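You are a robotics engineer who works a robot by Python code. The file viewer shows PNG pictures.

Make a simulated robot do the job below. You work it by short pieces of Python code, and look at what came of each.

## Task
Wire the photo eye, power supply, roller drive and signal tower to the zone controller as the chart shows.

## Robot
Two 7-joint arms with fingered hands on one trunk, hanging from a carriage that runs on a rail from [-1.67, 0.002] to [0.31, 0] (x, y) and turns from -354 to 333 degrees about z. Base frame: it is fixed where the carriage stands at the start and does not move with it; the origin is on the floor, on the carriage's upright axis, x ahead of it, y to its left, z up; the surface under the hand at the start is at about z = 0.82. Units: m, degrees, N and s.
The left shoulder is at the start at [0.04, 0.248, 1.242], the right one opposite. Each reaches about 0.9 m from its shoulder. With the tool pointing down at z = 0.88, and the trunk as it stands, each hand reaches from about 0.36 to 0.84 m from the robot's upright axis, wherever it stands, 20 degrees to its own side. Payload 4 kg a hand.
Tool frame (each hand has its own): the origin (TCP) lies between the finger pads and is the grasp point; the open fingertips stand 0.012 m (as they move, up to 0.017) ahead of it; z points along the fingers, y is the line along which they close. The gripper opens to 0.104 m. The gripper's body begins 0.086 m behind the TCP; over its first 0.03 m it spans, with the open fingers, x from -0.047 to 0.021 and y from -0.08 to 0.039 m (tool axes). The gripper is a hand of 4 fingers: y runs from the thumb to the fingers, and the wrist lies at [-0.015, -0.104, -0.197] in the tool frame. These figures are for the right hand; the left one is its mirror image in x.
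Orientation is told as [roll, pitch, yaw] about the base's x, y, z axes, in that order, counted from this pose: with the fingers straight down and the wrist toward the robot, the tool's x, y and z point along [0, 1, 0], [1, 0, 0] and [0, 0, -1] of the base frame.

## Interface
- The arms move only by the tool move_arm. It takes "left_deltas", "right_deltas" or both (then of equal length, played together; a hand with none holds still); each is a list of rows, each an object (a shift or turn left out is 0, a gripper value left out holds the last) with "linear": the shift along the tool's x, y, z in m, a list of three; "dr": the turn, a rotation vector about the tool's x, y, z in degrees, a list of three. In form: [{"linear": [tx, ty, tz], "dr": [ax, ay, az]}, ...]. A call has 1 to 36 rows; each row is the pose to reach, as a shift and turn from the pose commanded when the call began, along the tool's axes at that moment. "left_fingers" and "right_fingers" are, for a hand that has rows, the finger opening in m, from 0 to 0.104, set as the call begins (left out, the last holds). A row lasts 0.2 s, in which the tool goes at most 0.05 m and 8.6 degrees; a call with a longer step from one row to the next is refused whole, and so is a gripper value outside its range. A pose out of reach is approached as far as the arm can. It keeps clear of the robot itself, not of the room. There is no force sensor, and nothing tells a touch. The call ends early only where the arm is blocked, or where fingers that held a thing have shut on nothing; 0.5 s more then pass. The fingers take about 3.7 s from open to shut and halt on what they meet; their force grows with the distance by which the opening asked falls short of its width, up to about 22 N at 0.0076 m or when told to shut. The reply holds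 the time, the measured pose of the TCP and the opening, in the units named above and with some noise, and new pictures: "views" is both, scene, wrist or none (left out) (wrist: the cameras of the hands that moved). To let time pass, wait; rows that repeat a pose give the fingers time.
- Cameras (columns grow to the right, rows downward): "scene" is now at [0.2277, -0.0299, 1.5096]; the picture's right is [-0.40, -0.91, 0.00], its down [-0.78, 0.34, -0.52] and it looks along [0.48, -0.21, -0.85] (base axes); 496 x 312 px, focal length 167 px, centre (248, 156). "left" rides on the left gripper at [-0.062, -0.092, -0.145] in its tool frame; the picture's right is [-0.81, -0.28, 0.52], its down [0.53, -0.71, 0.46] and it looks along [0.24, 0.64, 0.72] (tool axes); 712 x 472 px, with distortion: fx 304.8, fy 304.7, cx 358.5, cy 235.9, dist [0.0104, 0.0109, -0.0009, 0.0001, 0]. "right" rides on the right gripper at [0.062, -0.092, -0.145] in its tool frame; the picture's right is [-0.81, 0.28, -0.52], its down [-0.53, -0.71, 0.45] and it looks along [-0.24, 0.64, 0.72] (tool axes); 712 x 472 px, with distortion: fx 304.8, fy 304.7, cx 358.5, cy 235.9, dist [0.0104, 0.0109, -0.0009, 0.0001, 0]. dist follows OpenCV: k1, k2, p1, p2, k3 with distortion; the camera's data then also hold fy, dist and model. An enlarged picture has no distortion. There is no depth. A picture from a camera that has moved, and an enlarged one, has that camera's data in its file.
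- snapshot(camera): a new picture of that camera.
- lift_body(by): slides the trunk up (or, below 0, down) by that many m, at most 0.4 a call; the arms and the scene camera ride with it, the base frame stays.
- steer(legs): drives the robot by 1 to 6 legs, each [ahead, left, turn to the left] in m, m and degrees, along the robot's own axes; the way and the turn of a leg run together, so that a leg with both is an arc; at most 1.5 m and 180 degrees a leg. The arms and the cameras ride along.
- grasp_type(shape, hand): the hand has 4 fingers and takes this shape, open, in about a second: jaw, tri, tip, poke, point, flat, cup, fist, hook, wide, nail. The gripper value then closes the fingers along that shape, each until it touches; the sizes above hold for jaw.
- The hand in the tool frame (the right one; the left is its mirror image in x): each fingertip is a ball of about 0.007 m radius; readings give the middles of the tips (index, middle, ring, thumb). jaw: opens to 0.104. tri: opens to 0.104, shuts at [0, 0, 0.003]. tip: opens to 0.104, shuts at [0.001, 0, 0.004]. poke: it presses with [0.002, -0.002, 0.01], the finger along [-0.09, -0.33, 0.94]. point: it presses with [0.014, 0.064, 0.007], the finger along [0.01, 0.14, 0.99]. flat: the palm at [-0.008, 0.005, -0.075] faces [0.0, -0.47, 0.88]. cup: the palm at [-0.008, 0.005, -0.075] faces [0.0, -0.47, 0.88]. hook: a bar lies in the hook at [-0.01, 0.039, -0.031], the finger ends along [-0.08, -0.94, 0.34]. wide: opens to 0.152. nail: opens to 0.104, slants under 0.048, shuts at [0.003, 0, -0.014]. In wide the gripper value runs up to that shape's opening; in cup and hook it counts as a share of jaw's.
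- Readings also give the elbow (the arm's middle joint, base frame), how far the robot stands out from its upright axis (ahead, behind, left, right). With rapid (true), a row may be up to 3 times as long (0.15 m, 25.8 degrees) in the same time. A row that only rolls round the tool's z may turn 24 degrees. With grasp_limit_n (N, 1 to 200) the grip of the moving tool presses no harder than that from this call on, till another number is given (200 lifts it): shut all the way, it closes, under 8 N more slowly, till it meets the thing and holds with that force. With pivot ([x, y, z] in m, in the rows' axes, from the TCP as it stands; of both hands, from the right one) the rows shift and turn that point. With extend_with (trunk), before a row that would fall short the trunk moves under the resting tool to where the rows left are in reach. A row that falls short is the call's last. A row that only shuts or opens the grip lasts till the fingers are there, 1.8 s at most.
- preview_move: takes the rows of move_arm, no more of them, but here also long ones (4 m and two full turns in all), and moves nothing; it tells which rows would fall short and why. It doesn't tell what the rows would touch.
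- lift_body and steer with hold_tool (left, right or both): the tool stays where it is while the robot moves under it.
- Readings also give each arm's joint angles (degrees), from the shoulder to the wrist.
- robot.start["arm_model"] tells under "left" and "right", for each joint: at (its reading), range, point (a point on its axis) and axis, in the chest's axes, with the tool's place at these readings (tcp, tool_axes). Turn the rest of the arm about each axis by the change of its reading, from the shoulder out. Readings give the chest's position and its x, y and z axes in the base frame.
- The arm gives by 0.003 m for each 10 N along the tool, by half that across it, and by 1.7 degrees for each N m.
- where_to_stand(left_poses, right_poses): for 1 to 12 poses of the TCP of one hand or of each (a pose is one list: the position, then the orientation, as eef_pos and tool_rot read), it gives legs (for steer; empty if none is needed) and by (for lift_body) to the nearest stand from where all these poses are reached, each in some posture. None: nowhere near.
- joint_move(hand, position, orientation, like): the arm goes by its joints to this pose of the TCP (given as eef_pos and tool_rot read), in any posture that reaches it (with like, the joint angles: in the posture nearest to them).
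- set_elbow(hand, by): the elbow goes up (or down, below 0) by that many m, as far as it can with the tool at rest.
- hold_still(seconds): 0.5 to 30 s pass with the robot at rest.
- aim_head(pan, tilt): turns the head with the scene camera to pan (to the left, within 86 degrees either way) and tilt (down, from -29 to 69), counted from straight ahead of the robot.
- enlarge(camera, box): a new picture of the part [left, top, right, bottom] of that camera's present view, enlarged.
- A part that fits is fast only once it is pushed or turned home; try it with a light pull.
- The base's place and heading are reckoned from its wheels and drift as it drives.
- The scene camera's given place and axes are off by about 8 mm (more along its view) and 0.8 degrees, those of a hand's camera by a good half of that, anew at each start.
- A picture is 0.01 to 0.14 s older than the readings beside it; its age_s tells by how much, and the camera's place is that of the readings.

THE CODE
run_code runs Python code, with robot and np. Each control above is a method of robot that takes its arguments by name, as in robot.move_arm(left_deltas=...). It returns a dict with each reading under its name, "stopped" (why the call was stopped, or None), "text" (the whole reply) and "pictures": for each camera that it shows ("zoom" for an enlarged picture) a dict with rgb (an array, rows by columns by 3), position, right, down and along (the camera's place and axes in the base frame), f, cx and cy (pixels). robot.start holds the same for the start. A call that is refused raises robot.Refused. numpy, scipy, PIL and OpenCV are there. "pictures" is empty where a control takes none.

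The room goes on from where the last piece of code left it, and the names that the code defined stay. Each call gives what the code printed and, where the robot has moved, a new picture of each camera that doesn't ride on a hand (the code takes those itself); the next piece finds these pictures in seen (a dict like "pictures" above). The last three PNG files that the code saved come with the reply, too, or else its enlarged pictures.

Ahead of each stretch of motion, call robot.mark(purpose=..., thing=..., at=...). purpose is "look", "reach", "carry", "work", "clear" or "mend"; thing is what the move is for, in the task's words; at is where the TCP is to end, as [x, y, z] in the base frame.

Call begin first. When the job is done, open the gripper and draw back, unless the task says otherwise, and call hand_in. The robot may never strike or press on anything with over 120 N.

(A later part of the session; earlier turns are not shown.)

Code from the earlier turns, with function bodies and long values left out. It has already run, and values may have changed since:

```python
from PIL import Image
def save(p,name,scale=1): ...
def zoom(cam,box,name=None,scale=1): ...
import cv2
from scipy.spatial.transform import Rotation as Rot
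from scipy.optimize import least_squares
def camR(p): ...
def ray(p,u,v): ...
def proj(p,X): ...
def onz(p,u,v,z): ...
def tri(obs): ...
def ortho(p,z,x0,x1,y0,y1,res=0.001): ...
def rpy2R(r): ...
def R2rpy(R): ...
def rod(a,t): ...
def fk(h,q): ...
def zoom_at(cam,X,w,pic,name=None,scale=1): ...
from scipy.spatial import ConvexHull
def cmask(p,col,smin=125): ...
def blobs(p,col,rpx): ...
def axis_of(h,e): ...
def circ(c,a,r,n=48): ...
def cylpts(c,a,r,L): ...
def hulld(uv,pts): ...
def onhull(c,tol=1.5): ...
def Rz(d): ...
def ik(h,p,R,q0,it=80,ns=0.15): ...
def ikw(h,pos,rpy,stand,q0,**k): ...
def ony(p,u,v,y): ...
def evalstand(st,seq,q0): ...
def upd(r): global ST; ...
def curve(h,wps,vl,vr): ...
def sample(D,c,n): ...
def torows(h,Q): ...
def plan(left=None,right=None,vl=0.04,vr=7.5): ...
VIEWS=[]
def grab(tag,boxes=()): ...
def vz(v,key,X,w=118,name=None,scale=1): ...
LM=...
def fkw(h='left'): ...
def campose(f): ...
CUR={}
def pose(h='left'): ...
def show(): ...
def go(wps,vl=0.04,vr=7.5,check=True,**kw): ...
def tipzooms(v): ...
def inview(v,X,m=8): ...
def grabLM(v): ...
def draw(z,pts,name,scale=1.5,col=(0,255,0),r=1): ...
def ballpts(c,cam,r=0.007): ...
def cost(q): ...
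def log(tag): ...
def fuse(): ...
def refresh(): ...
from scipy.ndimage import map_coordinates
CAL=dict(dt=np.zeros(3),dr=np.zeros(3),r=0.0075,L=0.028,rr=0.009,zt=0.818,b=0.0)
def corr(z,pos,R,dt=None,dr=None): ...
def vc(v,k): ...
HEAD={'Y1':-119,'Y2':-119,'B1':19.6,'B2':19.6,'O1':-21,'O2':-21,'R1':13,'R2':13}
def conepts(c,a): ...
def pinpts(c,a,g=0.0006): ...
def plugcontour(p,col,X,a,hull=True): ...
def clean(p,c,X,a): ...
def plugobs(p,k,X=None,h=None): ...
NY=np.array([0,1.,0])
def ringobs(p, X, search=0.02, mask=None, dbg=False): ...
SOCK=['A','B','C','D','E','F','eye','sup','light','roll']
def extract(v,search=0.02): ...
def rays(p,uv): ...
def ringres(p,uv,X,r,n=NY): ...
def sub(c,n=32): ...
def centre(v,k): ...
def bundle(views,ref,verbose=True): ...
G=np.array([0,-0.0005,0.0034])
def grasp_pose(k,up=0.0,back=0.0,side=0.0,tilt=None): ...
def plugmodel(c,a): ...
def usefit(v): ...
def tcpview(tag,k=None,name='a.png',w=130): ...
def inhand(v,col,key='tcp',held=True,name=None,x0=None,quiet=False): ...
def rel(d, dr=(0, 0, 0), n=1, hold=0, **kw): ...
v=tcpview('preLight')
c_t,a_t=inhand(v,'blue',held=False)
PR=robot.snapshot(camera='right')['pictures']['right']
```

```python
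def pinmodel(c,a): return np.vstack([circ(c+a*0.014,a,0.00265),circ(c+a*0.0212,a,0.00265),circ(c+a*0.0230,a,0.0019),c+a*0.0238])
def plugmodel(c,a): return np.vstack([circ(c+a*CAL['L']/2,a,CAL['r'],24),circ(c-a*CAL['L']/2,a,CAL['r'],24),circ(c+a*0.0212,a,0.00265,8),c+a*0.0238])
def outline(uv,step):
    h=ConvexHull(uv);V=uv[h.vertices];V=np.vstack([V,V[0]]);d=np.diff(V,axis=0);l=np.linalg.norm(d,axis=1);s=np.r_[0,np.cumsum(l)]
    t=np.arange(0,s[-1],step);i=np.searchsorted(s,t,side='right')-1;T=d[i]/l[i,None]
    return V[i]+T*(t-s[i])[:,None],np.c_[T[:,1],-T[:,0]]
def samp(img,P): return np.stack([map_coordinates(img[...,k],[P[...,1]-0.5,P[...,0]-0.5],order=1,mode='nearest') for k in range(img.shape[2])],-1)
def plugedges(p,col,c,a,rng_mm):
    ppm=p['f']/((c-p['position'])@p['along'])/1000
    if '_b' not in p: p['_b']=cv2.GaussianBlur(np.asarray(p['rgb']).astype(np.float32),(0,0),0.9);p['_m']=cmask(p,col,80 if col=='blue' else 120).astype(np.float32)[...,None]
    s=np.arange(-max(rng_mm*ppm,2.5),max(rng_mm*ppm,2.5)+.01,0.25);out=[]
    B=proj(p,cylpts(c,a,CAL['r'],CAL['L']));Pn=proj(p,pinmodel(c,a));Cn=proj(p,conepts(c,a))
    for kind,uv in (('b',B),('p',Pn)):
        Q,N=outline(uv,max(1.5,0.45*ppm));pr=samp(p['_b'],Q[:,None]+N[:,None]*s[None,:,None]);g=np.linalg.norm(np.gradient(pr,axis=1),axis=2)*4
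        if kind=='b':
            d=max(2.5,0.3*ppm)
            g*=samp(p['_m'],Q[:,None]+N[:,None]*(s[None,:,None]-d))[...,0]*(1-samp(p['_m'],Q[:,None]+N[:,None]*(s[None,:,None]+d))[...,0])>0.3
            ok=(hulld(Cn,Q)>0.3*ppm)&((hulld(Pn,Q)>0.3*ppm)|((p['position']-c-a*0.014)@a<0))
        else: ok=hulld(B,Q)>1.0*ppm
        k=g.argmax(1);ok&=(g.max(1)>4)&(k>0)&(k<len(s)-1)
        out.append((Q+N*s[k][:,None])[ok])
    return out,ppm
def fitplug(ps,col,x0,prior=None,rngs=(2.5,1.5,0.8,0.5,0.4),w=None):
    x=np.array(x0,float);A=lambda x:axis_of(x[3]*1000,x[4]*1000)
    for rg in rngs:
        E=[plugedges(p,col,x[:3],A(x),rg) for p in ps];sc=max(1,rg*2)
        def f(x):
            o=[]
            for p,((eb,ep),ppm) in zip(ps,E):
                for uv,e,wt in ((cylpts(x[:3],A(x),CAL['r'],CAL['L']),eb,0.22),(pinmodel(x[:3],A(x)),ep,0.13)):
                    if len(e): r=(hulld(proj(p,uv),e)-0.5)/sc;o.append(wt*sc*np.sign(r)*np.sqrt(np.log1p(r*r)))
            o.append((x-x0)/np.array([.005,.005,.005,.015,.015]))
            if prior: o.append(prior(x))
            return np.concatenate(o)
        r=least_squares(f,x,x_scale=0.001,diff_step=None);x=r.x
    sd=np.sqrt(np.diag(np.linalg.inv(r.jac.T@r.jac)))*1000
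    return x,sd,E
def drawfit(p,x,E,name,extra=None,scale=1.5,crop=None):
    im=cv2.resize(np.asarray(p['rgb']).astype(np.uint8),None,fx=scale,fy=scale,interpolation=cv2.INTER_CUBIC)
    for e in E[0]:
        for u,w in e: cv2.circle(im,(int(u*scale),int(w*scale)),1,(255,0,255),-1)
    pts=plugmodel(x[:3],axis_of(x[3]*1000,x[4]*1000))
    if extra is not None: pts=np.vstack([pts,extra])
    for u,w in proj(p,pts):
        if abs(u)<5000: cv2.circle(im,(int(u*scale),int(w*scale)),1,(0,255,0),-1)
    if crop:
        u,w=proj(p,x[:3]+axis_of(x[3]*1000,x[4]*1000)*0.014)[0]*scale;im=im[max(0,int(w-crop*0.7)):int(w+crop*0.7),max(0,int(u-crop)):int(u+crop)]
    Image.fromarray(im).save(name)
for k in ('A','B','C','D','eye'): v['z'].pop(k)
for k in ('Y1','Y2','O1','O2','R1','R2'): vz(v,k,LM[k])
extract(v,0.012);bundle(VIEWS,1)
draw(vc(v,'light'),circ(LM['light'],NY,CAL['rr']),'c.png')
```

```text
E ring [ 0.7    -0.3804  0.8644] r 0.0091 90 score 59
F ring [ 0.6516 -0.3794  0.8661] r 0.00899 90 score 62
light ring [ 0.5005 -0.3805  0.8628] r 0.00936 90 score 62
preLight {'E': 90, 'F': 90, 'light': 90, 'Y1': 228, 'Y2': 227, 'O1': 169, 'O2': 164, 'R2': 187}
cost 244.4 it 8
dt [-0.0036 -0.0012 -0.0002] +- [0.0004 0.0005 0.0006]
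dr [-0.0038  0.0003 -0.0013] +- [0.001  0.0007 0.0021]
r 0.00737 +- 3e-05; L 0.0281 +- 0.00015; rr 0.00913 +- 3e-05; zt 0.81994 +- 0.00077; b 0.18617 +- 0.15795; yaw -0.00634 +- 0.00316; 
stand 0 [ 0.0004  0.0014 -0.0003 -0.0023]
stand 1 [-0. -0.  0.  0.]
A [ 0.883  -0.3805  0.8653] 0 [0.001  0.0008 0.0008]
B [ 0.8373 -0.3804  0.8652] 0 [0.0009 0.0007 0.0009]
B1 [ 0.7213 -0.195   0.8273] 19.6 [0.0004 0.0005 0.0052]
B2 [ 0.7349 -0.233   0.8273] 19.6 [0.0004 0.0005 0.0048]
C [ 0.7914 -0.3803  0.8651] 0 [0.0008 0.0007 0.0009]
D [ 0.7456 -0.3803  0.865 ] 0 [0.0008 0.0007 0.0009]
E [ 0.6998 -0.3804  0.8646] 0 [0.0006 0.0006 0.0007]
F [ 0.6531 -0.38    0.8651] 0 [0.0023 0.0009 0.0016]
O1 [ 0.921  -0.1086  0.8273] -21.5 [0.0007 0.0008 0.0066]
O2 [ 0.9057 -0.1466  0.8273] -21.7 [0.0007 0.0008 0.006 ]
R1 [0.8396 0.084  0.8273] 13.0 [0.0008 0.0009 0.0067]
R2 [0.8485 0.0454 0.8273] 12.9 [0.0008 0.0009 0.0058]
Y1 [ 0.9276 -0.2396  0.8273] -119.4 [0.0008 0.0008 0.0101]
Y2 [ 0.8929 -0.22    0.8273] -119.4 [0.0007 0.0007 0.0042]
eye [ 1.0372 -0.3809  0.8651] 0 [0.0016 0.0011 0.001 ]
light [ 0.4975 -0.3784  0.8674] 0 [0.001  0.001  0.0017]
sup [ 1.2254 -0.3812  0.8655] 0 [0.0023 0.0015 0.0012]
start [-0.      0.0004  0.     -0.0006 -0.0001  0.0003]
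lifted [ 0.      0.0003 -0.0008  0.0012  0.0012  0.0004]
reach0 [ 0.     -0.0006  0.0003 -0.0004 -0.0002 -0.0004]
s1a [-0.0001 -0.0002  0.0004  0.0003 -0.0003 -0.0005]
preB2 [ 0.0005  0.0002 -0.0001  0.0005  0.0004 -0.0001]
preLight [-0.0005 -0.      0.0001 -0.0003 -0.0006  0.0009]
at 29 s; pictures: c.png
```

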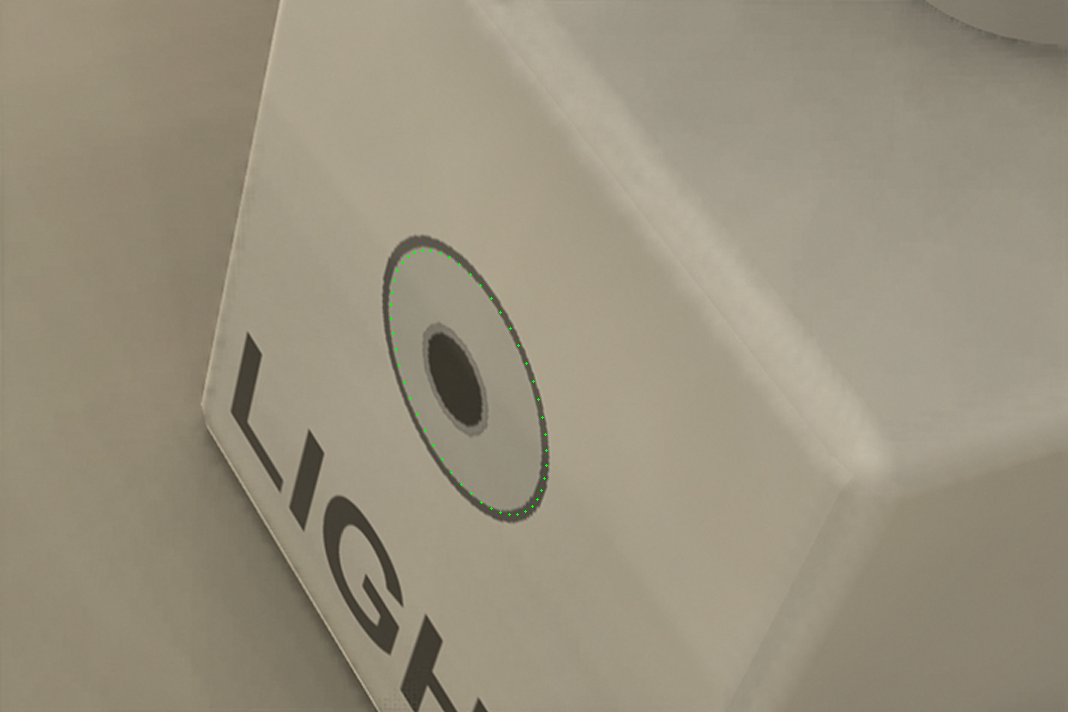

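```python
LM['light']=np.array([0.4990,-0.3799,0.8648])
def vcd(v,k):
    d=v.get('d',np.zeros(6));return corr(v['z'][k],v['pos']+d[:3],Rot.from_rotvec(d[3:]).as_matrix()@rpy2R(v['rot']))
RC={}
def rcam(z,x=None):
    x=RC['x'] if x is None else x;C=Rot.from_rotvec(x[3:]).as_matrix()@RC['R']
    return {**z,'position':RC['p']+x[:3],'right':C[:,0],'down':C[:,1],'along':C[:,2]}
def regright(keys,PR,x0=None):
    RC.update(p=np.array(PR['position']),R=camR(PR),x=np.zeros(6) if x0 is None else x0);ob=[]
    for k in keys:
        z=zoom_at('right',LM[k],100,rcam(PR));p=rcam(z)
        if k in SOCK:
            c=ringobs(p,LM[k],0.03,dbg=True)
            if c is None: continue
            m=(c.max(0)+c.min(0))/2
        else:
            c=plugobs(p,k)
            if c is None: continue
            X=onz(p,*c.mean(0),LM[k][2]);m=proj(p,least_squares(lambda x:np.r_[hulld(proj(p,cylpts(x,axis_of(HEAD[k],0),CAL['r'],CAL['L'])),c),(x[2]-X[2])/0.001],X,x_scale=0.001).x)[0]
        ob.append((k,z,m))
    f=lambda x:np.concatenate([(proj(rcam(z,x),LM[k])[0]-m)/1.0 for k,z,m in ob]+[x/np.array([.004]*3+[.008]*3)])
    RC['x']=least_squares(f,RC['x'],loss='soft_l1',x_scale=0.001).x;print(RC['x'],[k for k,_,_ in ob],f(RC['x']).round(1))
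regright(['Y1','Y2','O1','O2','R1','R2'],PR)
zr=zoom_at('right',(v['pos']+LM['light'])/2,100,PR)
draw(rcam(zr),np.vstack([circ(LM[k],NY,CAL['rr'],16) for k in ('light','E','F')]),'c.png')
pl=vcd(v,'tcp');pr=rcam(zr)
tip,e=tri([(pl,755/1.5,298/1.5),(pr,460/1.5,334/1.5)]);print(tip,e)
x0=np.r_[tip+np.array([0,0.0238,0]),-0.086,0]
x,sd,E=fitplug([pl,pr],'blue',x0);print(x,sd)
print('vs pinch',(x[:3]-(v['pos']+v['d'][:3]+rpy2R(v['rot'])@G))*1000)
drawfit(pl,x,E[0],'a.png');drawfit(pr,x,E[1],'b.png',scale=4,crop=400)
x1,sd1,E1=fitplug([pl],'blue',x);print('left only',x1,sd1)
```

```text
[-0.0018 -0.0006  0.0014  0.0031 -0.003  -0.0002] ['Y1', 'Y2', 'O1', 'O2'] [-0.1 -0.1  0.9  0.9 -0.1 -0.  -0.4 -0.6 -0.5 -0.2  0.4  0.4 -0.4 -0. ]
[ 0.4995 -0.3131  0.8657] [0.0013, 0.0013]
[ 0.4991 -0.2886  0.8645 -0.0868  0.0004] [0.4803 0.2289 0.761  1.2482 1.8925]
vs pinch [ 1.8465 -3.0774 -3.6953]
left only [ 0.4978 -0.2884  0.8668 -0.0861  0.0001] [0.9907 0.2293 1.675  1.2696 1.9739]
at 29 s; pictures: c.png, a.png, b.png
```

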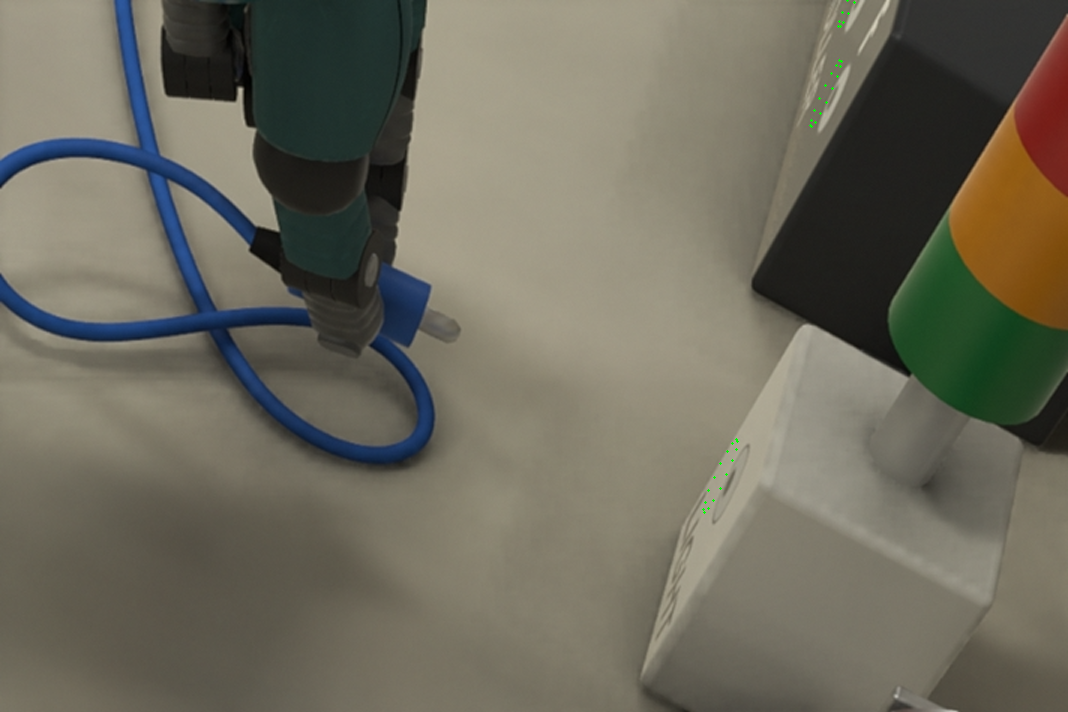

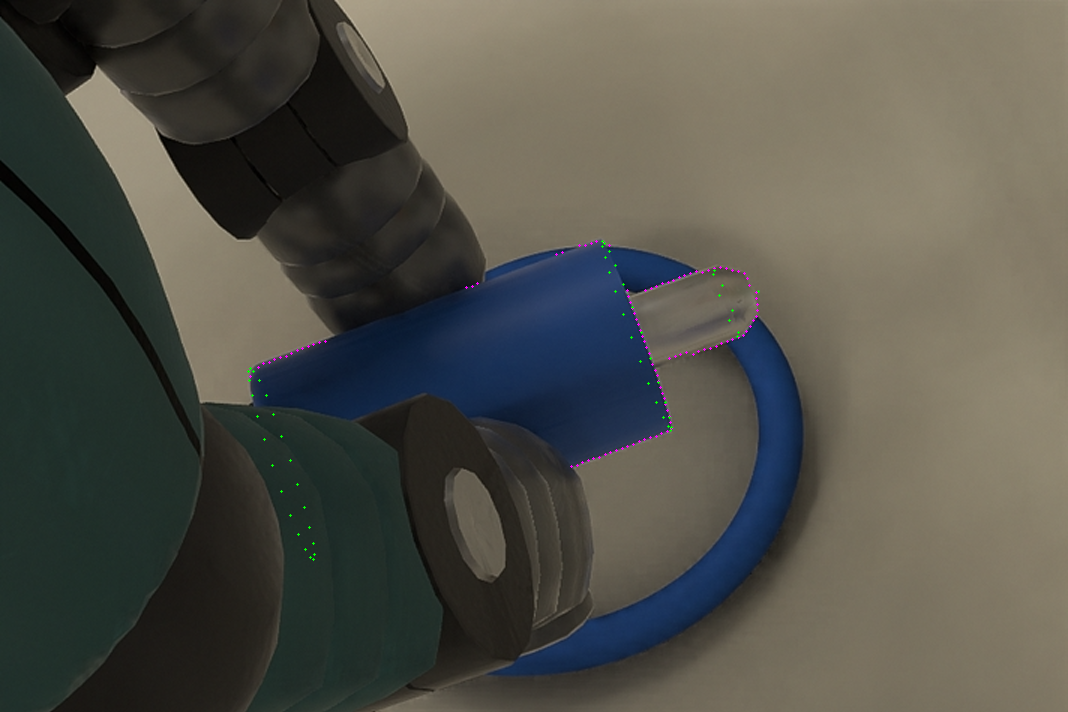

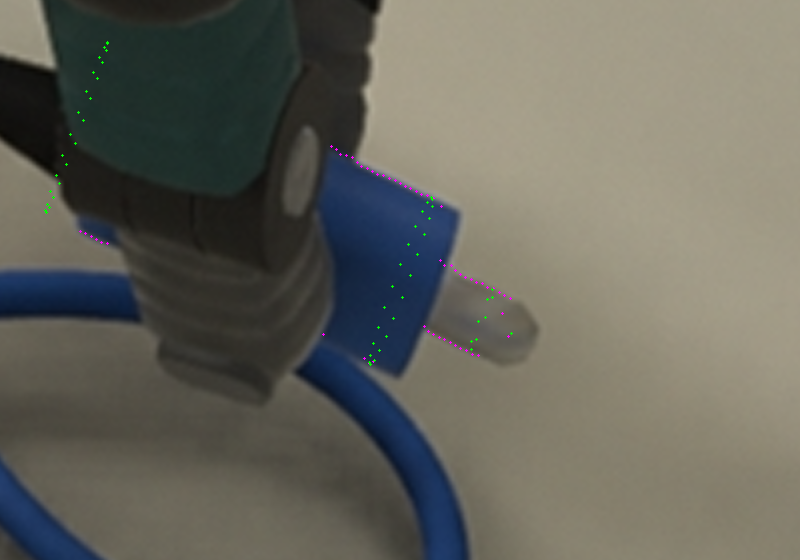

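```python
ROB=[]
for k in ('Y1','Y2','O1','O2'):
    z=zoom_at('right',LM[k],100,rcam(PR));p=rcam(z);c=plugobs(p,k);X=onz(p,*c.mean(0),LM[k][2])
    ROB.append((LM[k].copy(),z,proj(p,least_squares(lambda x:np.r_[hulld(proj(p,cylpts(x,axis_of(HEAD[k],0),CAL['r'],CAL['L'])),c),(x[2]-X[2])/0.001],X,x_scale=0.001).x)[0],1.5))
for k,uv in (('light',(731/1.5,483/1.5)),('F',(833/1.5,98/1.5))):
    p=rcam(zr);c=ringobs(p,ony(p,*uv,LM[k][1]),0.008,dbg=True);m=(c.max(0)+c.min(0))/2;print(m,uv);ROB.append((LM[k].copy(),zr,m,0.5 if k=='light' else 1))
def solveright():
    f=lambda x:np.concatenate([(proj(rcam(z,x),X)[0]-m)/s for X,z,m,s in ROB]+[x/np.array([.004]*3+[.008]*3)])
    RC['x']=least_squares(f,RC['x'],x_scale=0.001).x;print(RC['x'],f(RC['x']).round(1))
solveright()
pr=rcam(zr)
x,sd,E=fitplug([pl,pr],'blue',x);print(x,sd)
print('vs pinch',(x[:3]-(v['pos']+v['d'][:3]+rpy2R(v['rot'])@G))*1000)
drawfit(pr,x,E[1],'b.png',scale=4,crop=400)
draw(rcam(zr),np.vstack([circ(LM[k],NY,CAL['rr'],16) for k in ('light','E','F')]),'c.png')
```

```text
ring [ 0.4824 -0.3799  0.878 ] r 0.00884 32 score 22
Traceback (most recent call last):
  File "code37", line 7, in <module>
    p=rcam(zr);c=ringobs(p,ony(p,*uv,LM[k][1]),0.008,dbg=True);m=(c.max(0)+c.min(0))/2;print(m,uv);ROB.append((LM[k].copy(),zr,m,0.5 if k=='light' else 1))
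                                                                  ^^^^^
AttributeError: 'NoneType' object has no attribute 'max'
at 29 s; pictures: 179_zoom.png, 180_zoom.png, 181_zoom.png
```

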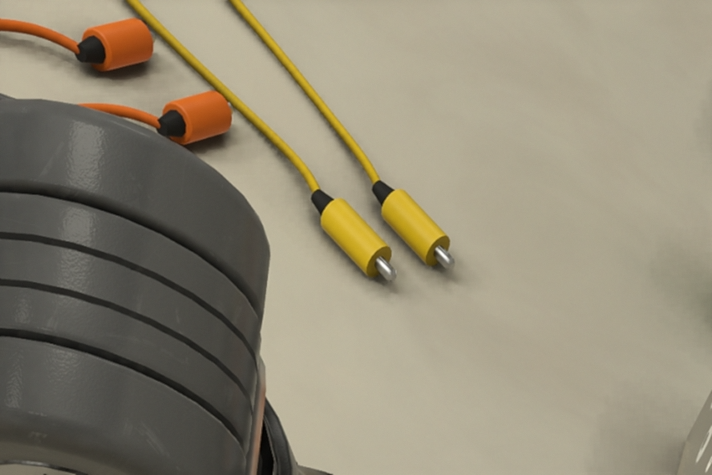

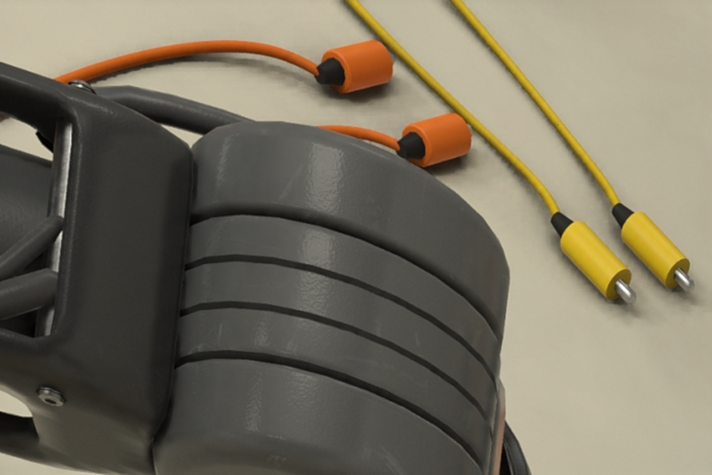

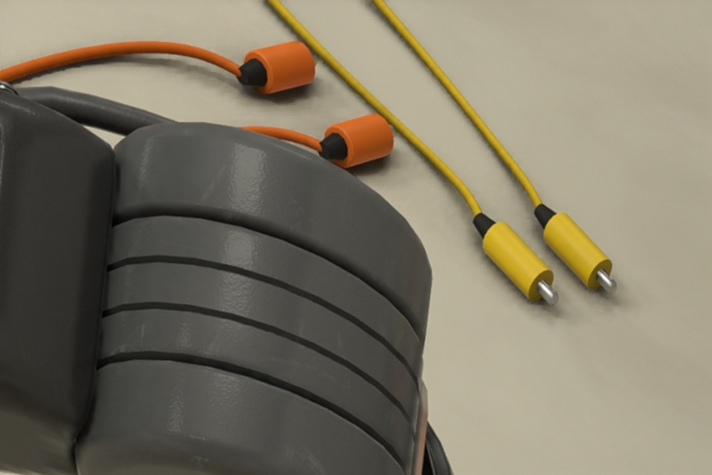

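```python
ROB=ROB[:4]+[(LM['light'].copy(),zr,np.array([731.5,483])/1.5,0.5),(LM['F'].copy(),zr,np.array([833.5,98.5])/1.5,1)]
def solveright():
    f=lambda x:np.concatenate([(proj(rcam(z,x),X)[0]-m)/s for X,z,m,s in ROB]+[x/np.array([.004]*3+[.008]*3)])
    RC['x']=least_squares(f,RC['x'],x_scale=0.001).x;print(RC['x'],f(RC['x']).round(1))
solveright()
pr=rcam(zr)
x,sd,E=fitplug([pl,pr],'blue',x);print(x,sd)
print('vs pinch',(x[:3]-(v['pos']+v['d'][:3]+rpy2R(v['rot'])@G))*1000)
drawfit(pr,x,E[1],'b.png',scale=4,crop=400)
def cropdraw(p,pts,X,name,scale=5,half=50):
    u,w=proj(p,X)[0].astype(int);u0,w0=max(0,u-half),max(0,w-half)
    draw({**p,'rgb':p['rgb'][w0:w+half,u0:u+half],'cx':p['cx']-u0,'cy':p['cy']-w0},pts,name,scale)
cropdraw(pr,np.vstack([circ(LM['light'],NY,0.0097,24),LM['light']]),LM['light'],'c.png',7,45)
```

```text
[ 0.0016  0.0048 -0.0006  0.0027 -0.0029 -0.0046] [ 0.3 -0.3  1.   0.9 -0.4  0.  -0.2 -0.2 -0.2  0.1 -0.1 -0.5  0.4  1.2 -0.2  0.3 -0.4 -0.6]
[ 0.4983 -0.2884  0.8658 -0.0862 -0.0002] [0.4027 0.1828 0.6121 1.0839 1.5772]
vs pinch [ 1.0536 -2.9034 -2.3151]
at 29 s; pictures: b.png, c.png
```

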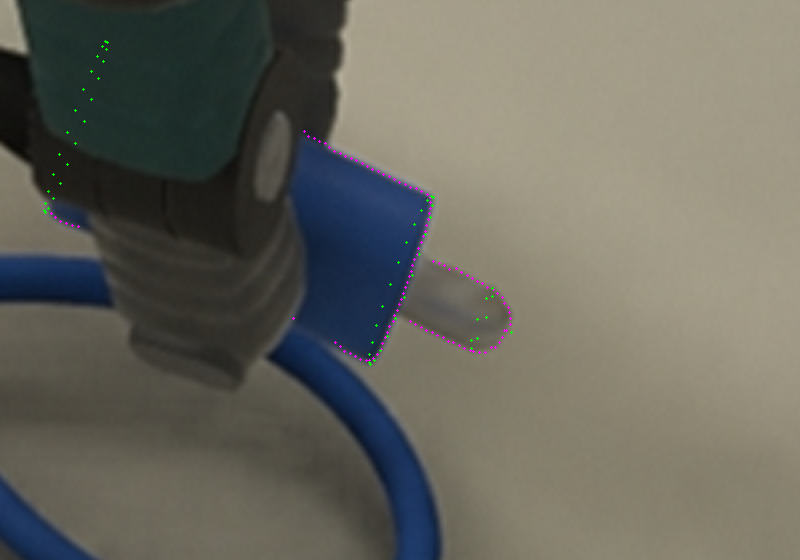

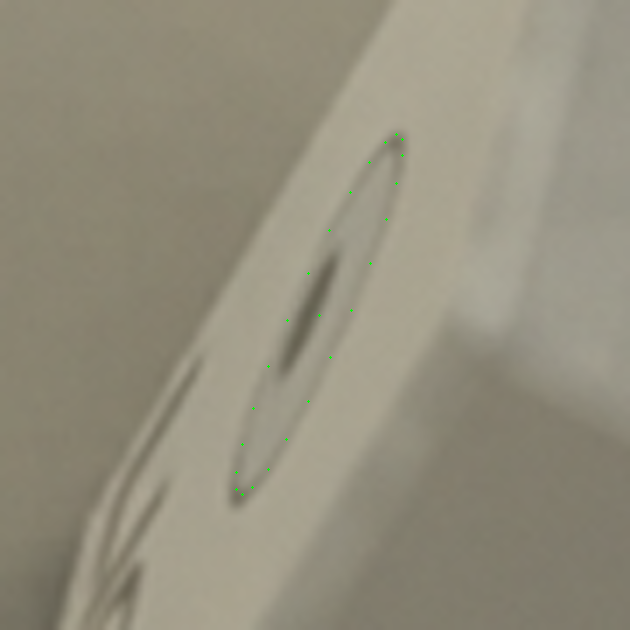

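```python
def AIN(): return axis_of(-90+np.degrees(CAL['yaw']),0)
def sethold(v,x):
    d=v.get('d',np.zeros(6));R=Rot.from_rotvec(d[3:]).as_matrix()@rpy2R(v['rot']);p=v['pos']+d[:3]
    CUR['c']=R.T@(x[:3]-p);CUR['a']=R.T@axis_of(x[3]*1000,x[4]*1000);CUR['pose']=(p,R2rpy(R))
def plugx(v=None):
    p,r=pose();R=rpy2R(r);a=R@CUR['a'];return np.r_[p+R@CUR['c'],np.degrees(np.arctan2(a[1],a[0]))/1000,np.degrees(np.arcsin(a[2]))/1000]
def toolfor(k,gap,R=None,dz=0):
    R=rpy2R(pose()[1]) if R is None else R;a=R@CUR['a'];b=AIN();ax=np.cross(a,b);n=np.linalg.norm(ax)
    Rn=Rot.from_rotvec(ax/n*np.arctan2(n,a@b)).as_matrix()@R
    return np.array(LM[k])-b*(gap+0.0238)-Rn@CUR['c']+[0,0,dz],R2rpy(Rn)
def report(x,k):
    a=axis_of(x[3]*1000,x[4]*1000);d=(x[:3]+a*0.0238-LM[k])*1000;f=(x[:3]+a*0.014-LM[k])*1000
    print('tip-socket mm',d.round(2),'front-socket',f.round(2),'yaw',round(x[3]*1000+90-np.degrees(CAL['yaw']),1),'pitch',round(x[4]*1000,1))
sethold(v,x);w=toolfor('light',0.005);print(w)
go([w],vl=0.025);log('nearLight')
def nearview(tag,k,col,right=True,ring=True):
    v=grab(tag);R=rpy2R(v['rot']);vz(v,'tcp',v['pos']+R@(CUR['c']+CUR['a']*0.009),118);v['z'][k]=v['z']['tcp'];v['d']=np.zeros(6)
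    p=vc(v,'tcp');c=ringobs(p,LM[k],0.012,dbg=True) if ring else None
    if c is not None:
        r=least_squares(lambda d:np.r_[ringres(p,c,LM[k]-d[:3],d[3],-AIN())/2,d[:3]/0.0007,(d[3]-CAL['rr'])/0.0001],np.r_[0,0,0,CAL['rr']],x_scale=0.001,loss='soft_l1');v['d'][:3]=r.x[:3];print(' pose fix',r.x*1000)
    ps=[vcd(v,'tcp')];x=plugx();x[:3]+=v['d'][:3]
    x,sd,E=fitplug(ps,col,x);report(x,k)
    if right:
        z=zoom_at('right',LM[k]-AIN()*0.015,100,rcam(PR));v['zr']=z;ps.append(rcam(z));x,sd,E=fitplug(ps,col,x);report(x,k);print(' sd',sd.round(2))
        drawfit(ps[1],x,E[1],'b.png',circ(LM[k],NY,CAL['rr']),scale=5,crop=420)
    drawfit(ps[0],x,E[0],'a.png',np.vstack([circ(LM[k],NY,CAL['rr']),LM[k]]))
    print(' vs pinch',((x[:3]-(v['pos']+v['d'][:3]+R@G))*1000).round(2))
    return v,x
v,x=nearview('nearLight','light','blue')
```

```text
(array([ 0.4989, -0.3468,  0.8702]), array([-22.2897,   0.0632,  -1.4846]))
stopped None t 30.2 L [ 0.5003 -0.348   0.8697] [-21.9508   0.1362  -1.1256] gap 0.0071 tips [-0.0019, 0.0122, 0.0053] [-0.0024, -0.0119, 0.0027] 
 q [-15.6, 16.6, 5.2, 117.1, -15.9, -76.1, 87.9] elbow [0.3343, 0.085, 1.0043] chest z 1.3106 [0.0012, -0.0017, -77.6]
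 read [ 0.5008 -0.3477  0.8699] [-22.    0.1  -1.1] fk [ 0.5002 -0.3483  0.8693] [-21.9664   0.1184  -1.126 ]
 ring [ 0.4999 -0.3799  0.8647] r 0.00919 90 score 17
 pose fix [-0.6118 -0.0944 -0.5059  9.2102]
tip-socket mm [0.45 3.8  0.02] front-socket [ 0.42 13.6   0.01] yaw 0.5 pitch 0.1
tip-socket mm [ 0.69  3.83 -0.47] front-socket [ 0.64 13.63 -0.41] yaw 0.6 pitch -0.3
 sd [0.38 0.19 0.59 1.07 1.59]
 vs pinch [ 0.38 -2.89 -1.56]
at 30 s; pictures: scene, b.png, a.png
```

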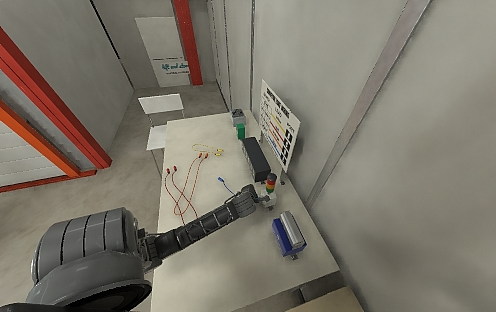

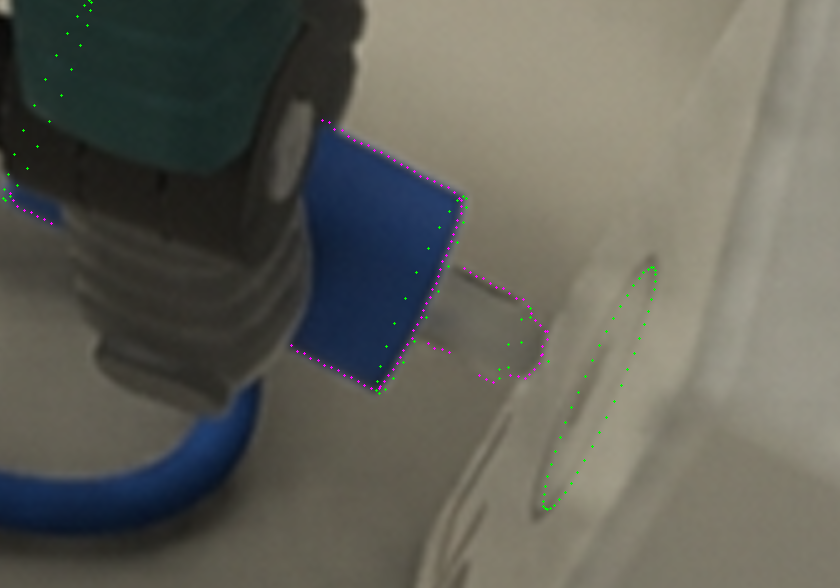

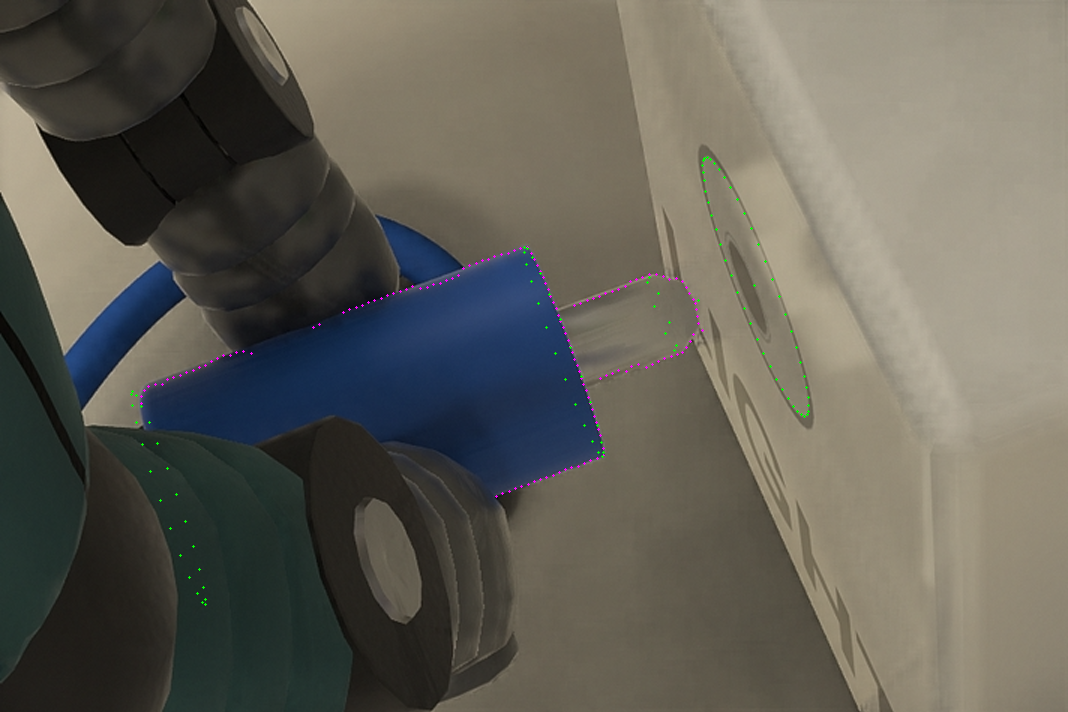

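```python
def relpath(ds,**kw):
    p,r=pose();R=rpy2R(r);rows=[{'linear':(R.T@np.array(d,float)).tolist(),'dr':[0,0,0]} for d in ds]
    r=upd(robot.move_arm(left_deltas=rows,**kw));refresh();show()
    if r['stopped']: print(r['text'])
    return r
sethold(v,x)
robot.mark(purpose='work',thing='blue plug into the signal tower',at=toolfor('light',-0.01)[0].round(3).tolist())
relpath([[-0.0006,-y,0.0003] for y in (0.003,0.006,0.009,0.012,0.015)]);log('pushLight')
v,x=nearview('inLight','light','blue',ring=False)
```

```text
stopped None t 31.7 L [ 0.4999 -0.3579  0.8691] [-22.0645   0.0614  -1.2054] gap 0.007 tips [-0.0017, 0.0117, 0.0054] [-0.0009, -0.0106, 0.0031] 
 q [-13.7, 17.1, 4.0, 115.5, -16.0, -76.4, 88.6] elbow [0.3368, 0.0768, 1.0051] chest z 1.3115 [0.0012, -0.0017, -77.6]
 read [ 0.5001 -0.3576  0.8689] [-22.1   0.   -1.2] fk [ 0.5005 -0.3582  0.8694] [-22.0669   0.1061  -1.1697]
tip-socket mm [ 0.75 -4.33  1.02] front-socket [1.05 5.44 0.28] yaw -1.4 pitch 4.3
tip-socket mm [ 2.61 -4.52 -2.61] front-socket [ 2.73  5.27 -2.88] yaw -0.3 pitch 1.6
 sd [0.42 0.21 0.66 1.07 1.63]
 vs pinch [ 2.54 -1.44 -4.45]
at 32 s; pictures: scene, b.png, a.png
```

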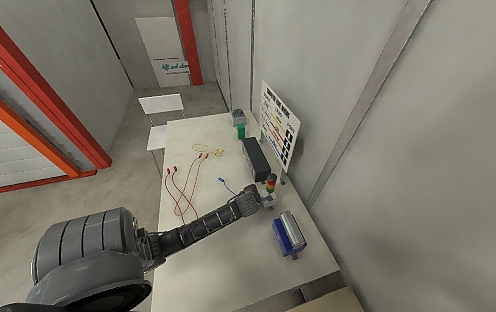

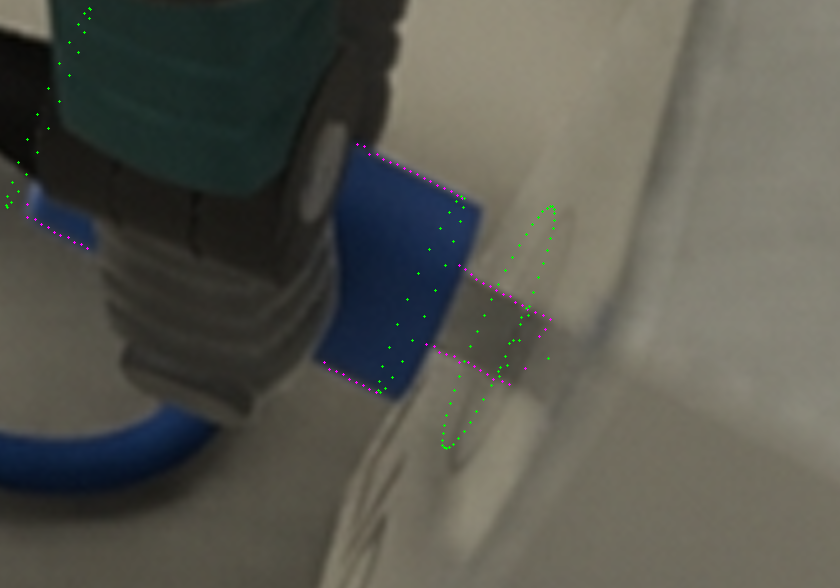

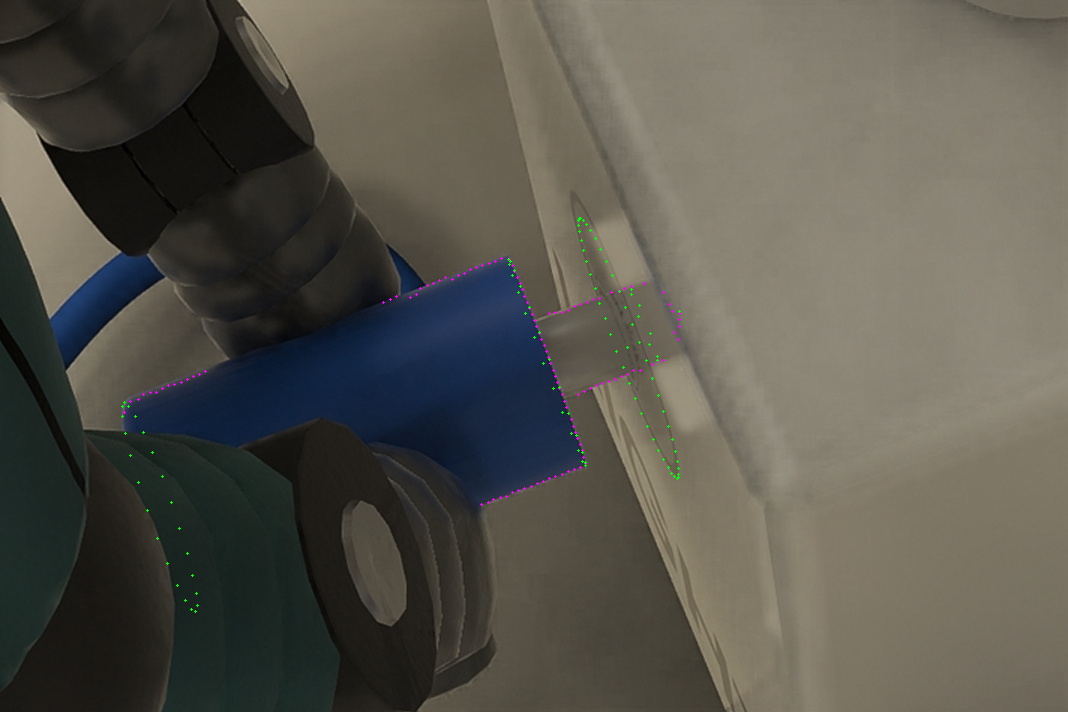

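```python
relpath([[0,-y,0] for y in (0.002,0.004)]);log('pushLight2')
v,x=nearview('inLight2','light','blue',ring=False)
print(v['zr']['position'],v['zr']['along'],PR['position'],PR['along'])
```

```text
stopped None t 32.4 L [ 0.5002 -0.3595  0.8703] [-21.9337   0.1078  -1.2051] gap 0.0065 tips [-0.0009, 0.0114, 0.0035] [-0.0001, -0.0109, 0.0016] 
 q [-13.1, 17.1, 3.9, 115.2, -15.9, -76.6, 88.3] elbow [0.3387, 0.0715, 1.0041] chest z 1.3117 [0.0012, -0.0017, -77.6]
 read [ 0.5008 -0.3602  0.8702] [-21.9   0.   -1.1] fk [ 0.4996 -0.3594  0.8706] [-21.9897   0.1169  -1.3061]
tip-socket mm [ 0.31 -4.85  1.44] front-socket [0.81 4.93 1.14] yaw -2.5 pitch 1.8
tip-socket mm [ 1.99 -4.98 -1.97] front-socket [ 2.51  4.8  -2.13] yaw -2.7 pitch 0.9
 sd [0.43 0.24 0.7  1.2  1.85]
 vs pinch [ 2.57 -0.39 -4.67]
[-0.1231 -0.2708  1.3872] [ 0.5511 -0.3974 -0.7337] [-0.1224 -0.2728  1.3882] [ 0.55   -0.3984 -0.734 ]
at 33 s; pictures: scene, b.png, a.png
```

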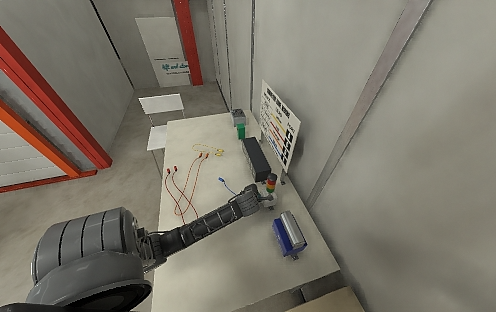

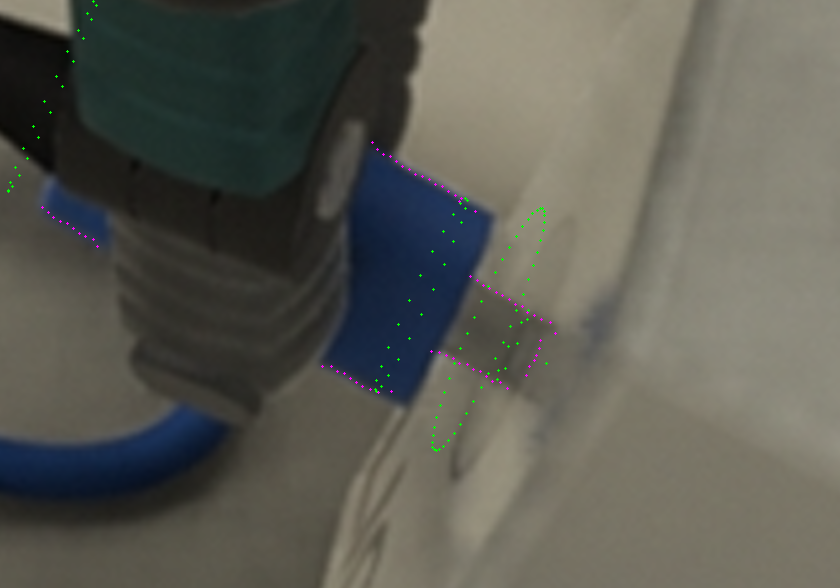

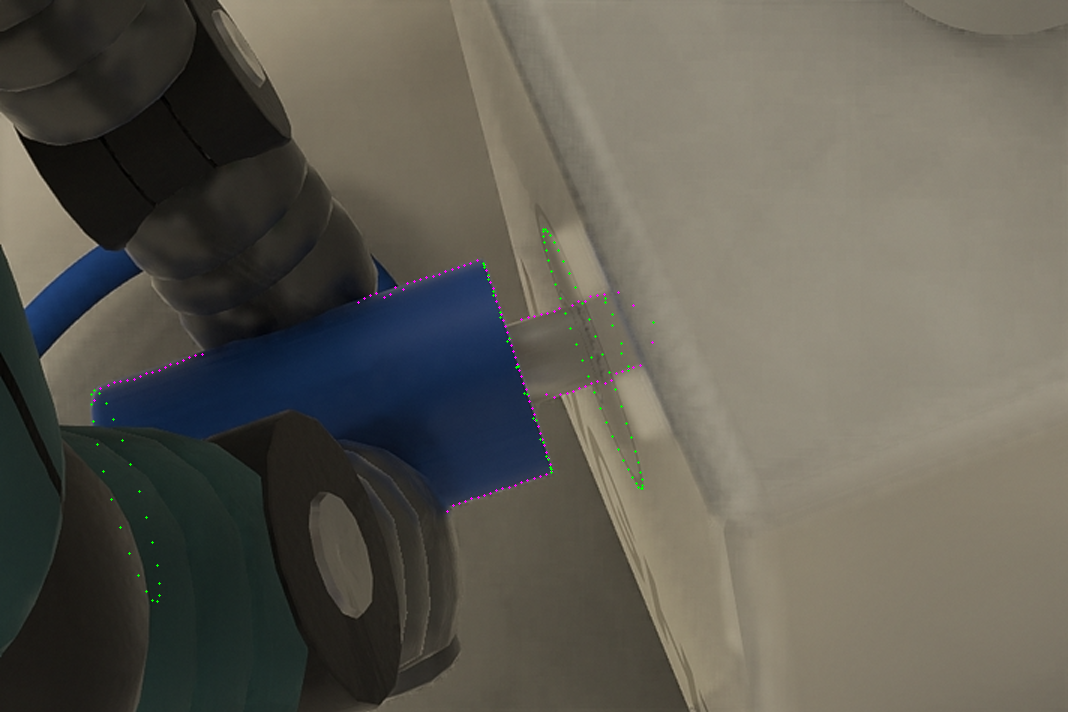

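```python
def rectview(p,X,name,half=0.016,res=0.00004,gain=True):
    # picture resampled on the plane through X that holds the y axis and faces the camera
    a=-AIN();los=X-np.array(p['position']);los/=np.linalg.norm(los);w=np.cross(los,a);w/=np.linalg.norm(w)
    if w[2]<0:w=-w
    g=np.arange(-half,half,res);gy=np.arange(-half*0.4,half*1.6,res)[::-1];Y,Wg=np.meshgrid(gy,g[::-1])
    uv=proj(p,X+np.outer(Y.ravel(),a)+np.outer(Wg.ravel(),w))-0.5
    im=cv2.remap(np.asarray(p['rgb']).astype(np.uint8),uv[:,0].reshape(Y.shape).astype(np.float32),uv[:,1].reshape(Y.shape).astype(np.float32),cv2.INTER_CUBIC)
    if gain: lo_,hi_=np.percentile(im,[1,99.8]);im=np.clip((im-lo_)*255/(hi_-lo_),0,255).astype(np.uint8)
    for m in range(-15,26):
        c=int(round((gy[0]-m/1000)/res));r=int(round((g[-1]-m/1000)/res));l=16 if m%5==0 else 7
        cv2.line(im,(c,0),(c,l),(0,255,0),1);cv2.line(im,(im.shape[1]-l,r),(im.shape[1],r),(0,255,0),1)
    c=int(round(gy[0]/res));r=int(round(g[-1]/res));cv2.drawMarker(im,(c,r),(0,255,0),0,9)
    print('lateral dir',w,'zero at',c,r)
    if name: Image.fromarray(im).save(name)
    return im
rectview(vcd(v,'tcp'),LM['light'],'a.png');rectview(rcam(v['zr']),LM['light'],'b.png')
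PS=seen['scene'];zs=zoom_at('scene',LM['light'],40,PS,'c.png',2)
```

```text
lateral dir [ 0.8744 -0.0055  0.4851] zero at 639 399
lateral dir [ 0.6443 -0.0041  0.7648] zero at 639 399
at 33 s; pictures: a.png, b.png, c.png
```

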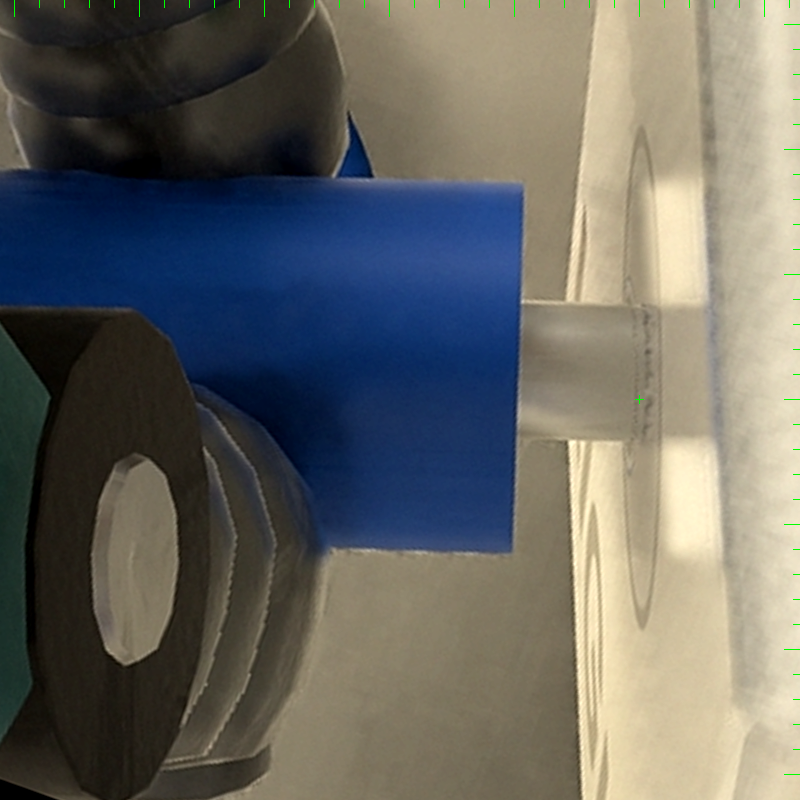

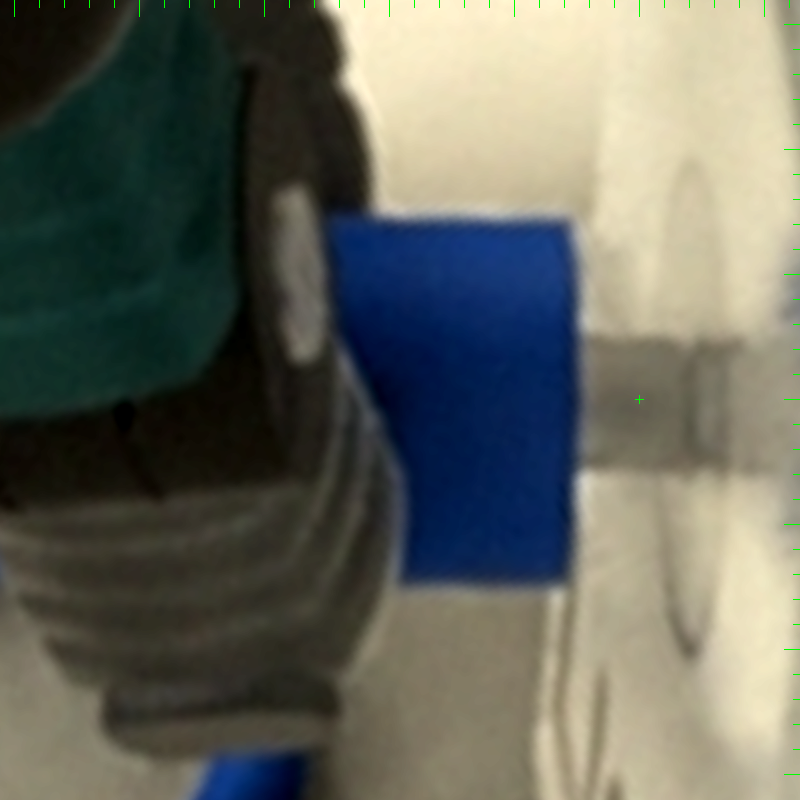

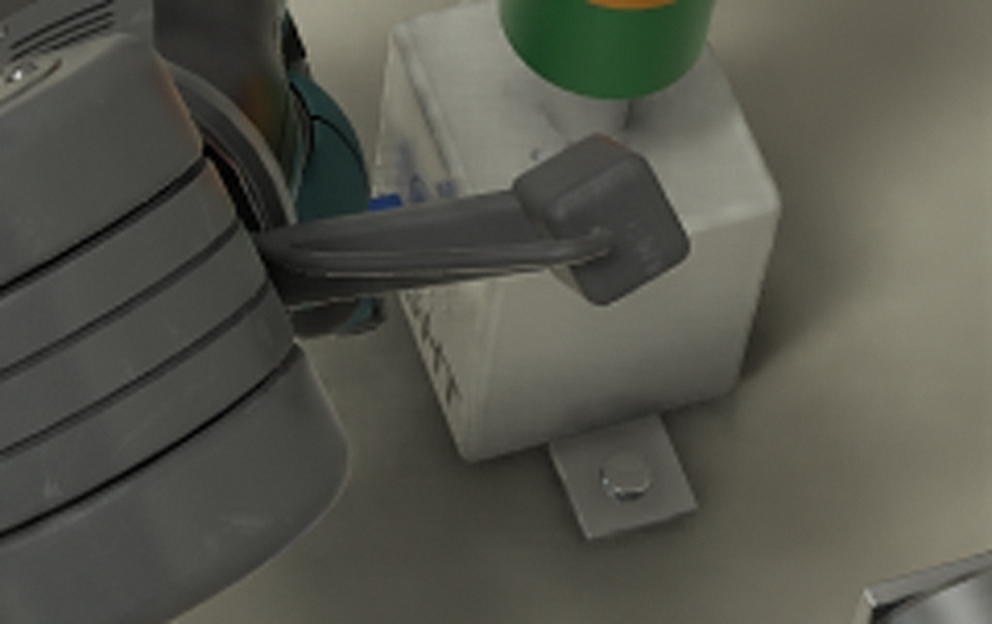

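```python
relpath([[-0.0005,-0.002,-0.0002],[-0.0009,-0.004,-0.0004]]);log('pushLight3')
def seat(k,tag='',right=True):
    v=grab(tag);vz(v,'tcp',LM[k]-AIN()*0.012,118);ims=[rectview(vc(v,'tcp'),LM[k],None,res=0.00005)]
    if right:
        v['zr']=zoom_at('right',LM[k]-AIN()*0.015,100,rcam(PR));ims.append(rectview(rcam(v['zr']),LM[k],None,res=0.00005))
    Image.fromarray(np.hstack(ims)).save('a.png');return v
v=seat('light')
```

```text
stopped None t 33.4 L [ 0.5    -0.3639  0.8705] [-21.8984   0.0841  -1.1737] gap 0.0061 tips [-0.0009, 0.0114, 0.0035] [-0.0001, -0.0113, 0.0032] 
 q [-12.2, 16.9, 3.6, 114.6, -16.1, -76.9, 88.2] elbow [0.3379, 0.0659, 1.0026] chest z 1.3117 [0.0012, -0.0017, -77.6]
 read [ 0.5004 -0.3644  0.8697] [-21.9   0.   -1.1] fk [ 0.4991 -0.3638  0.8709] [-21.9392   0.1667  -1.2424]
lateral dir [ 0.8741 -0.0055  0.4858] zero at 511 319
lateral dir [ 0.6443 -0.0041  0.7648] zero at 511 319
at 33 s; pictures: scene, a.png
```

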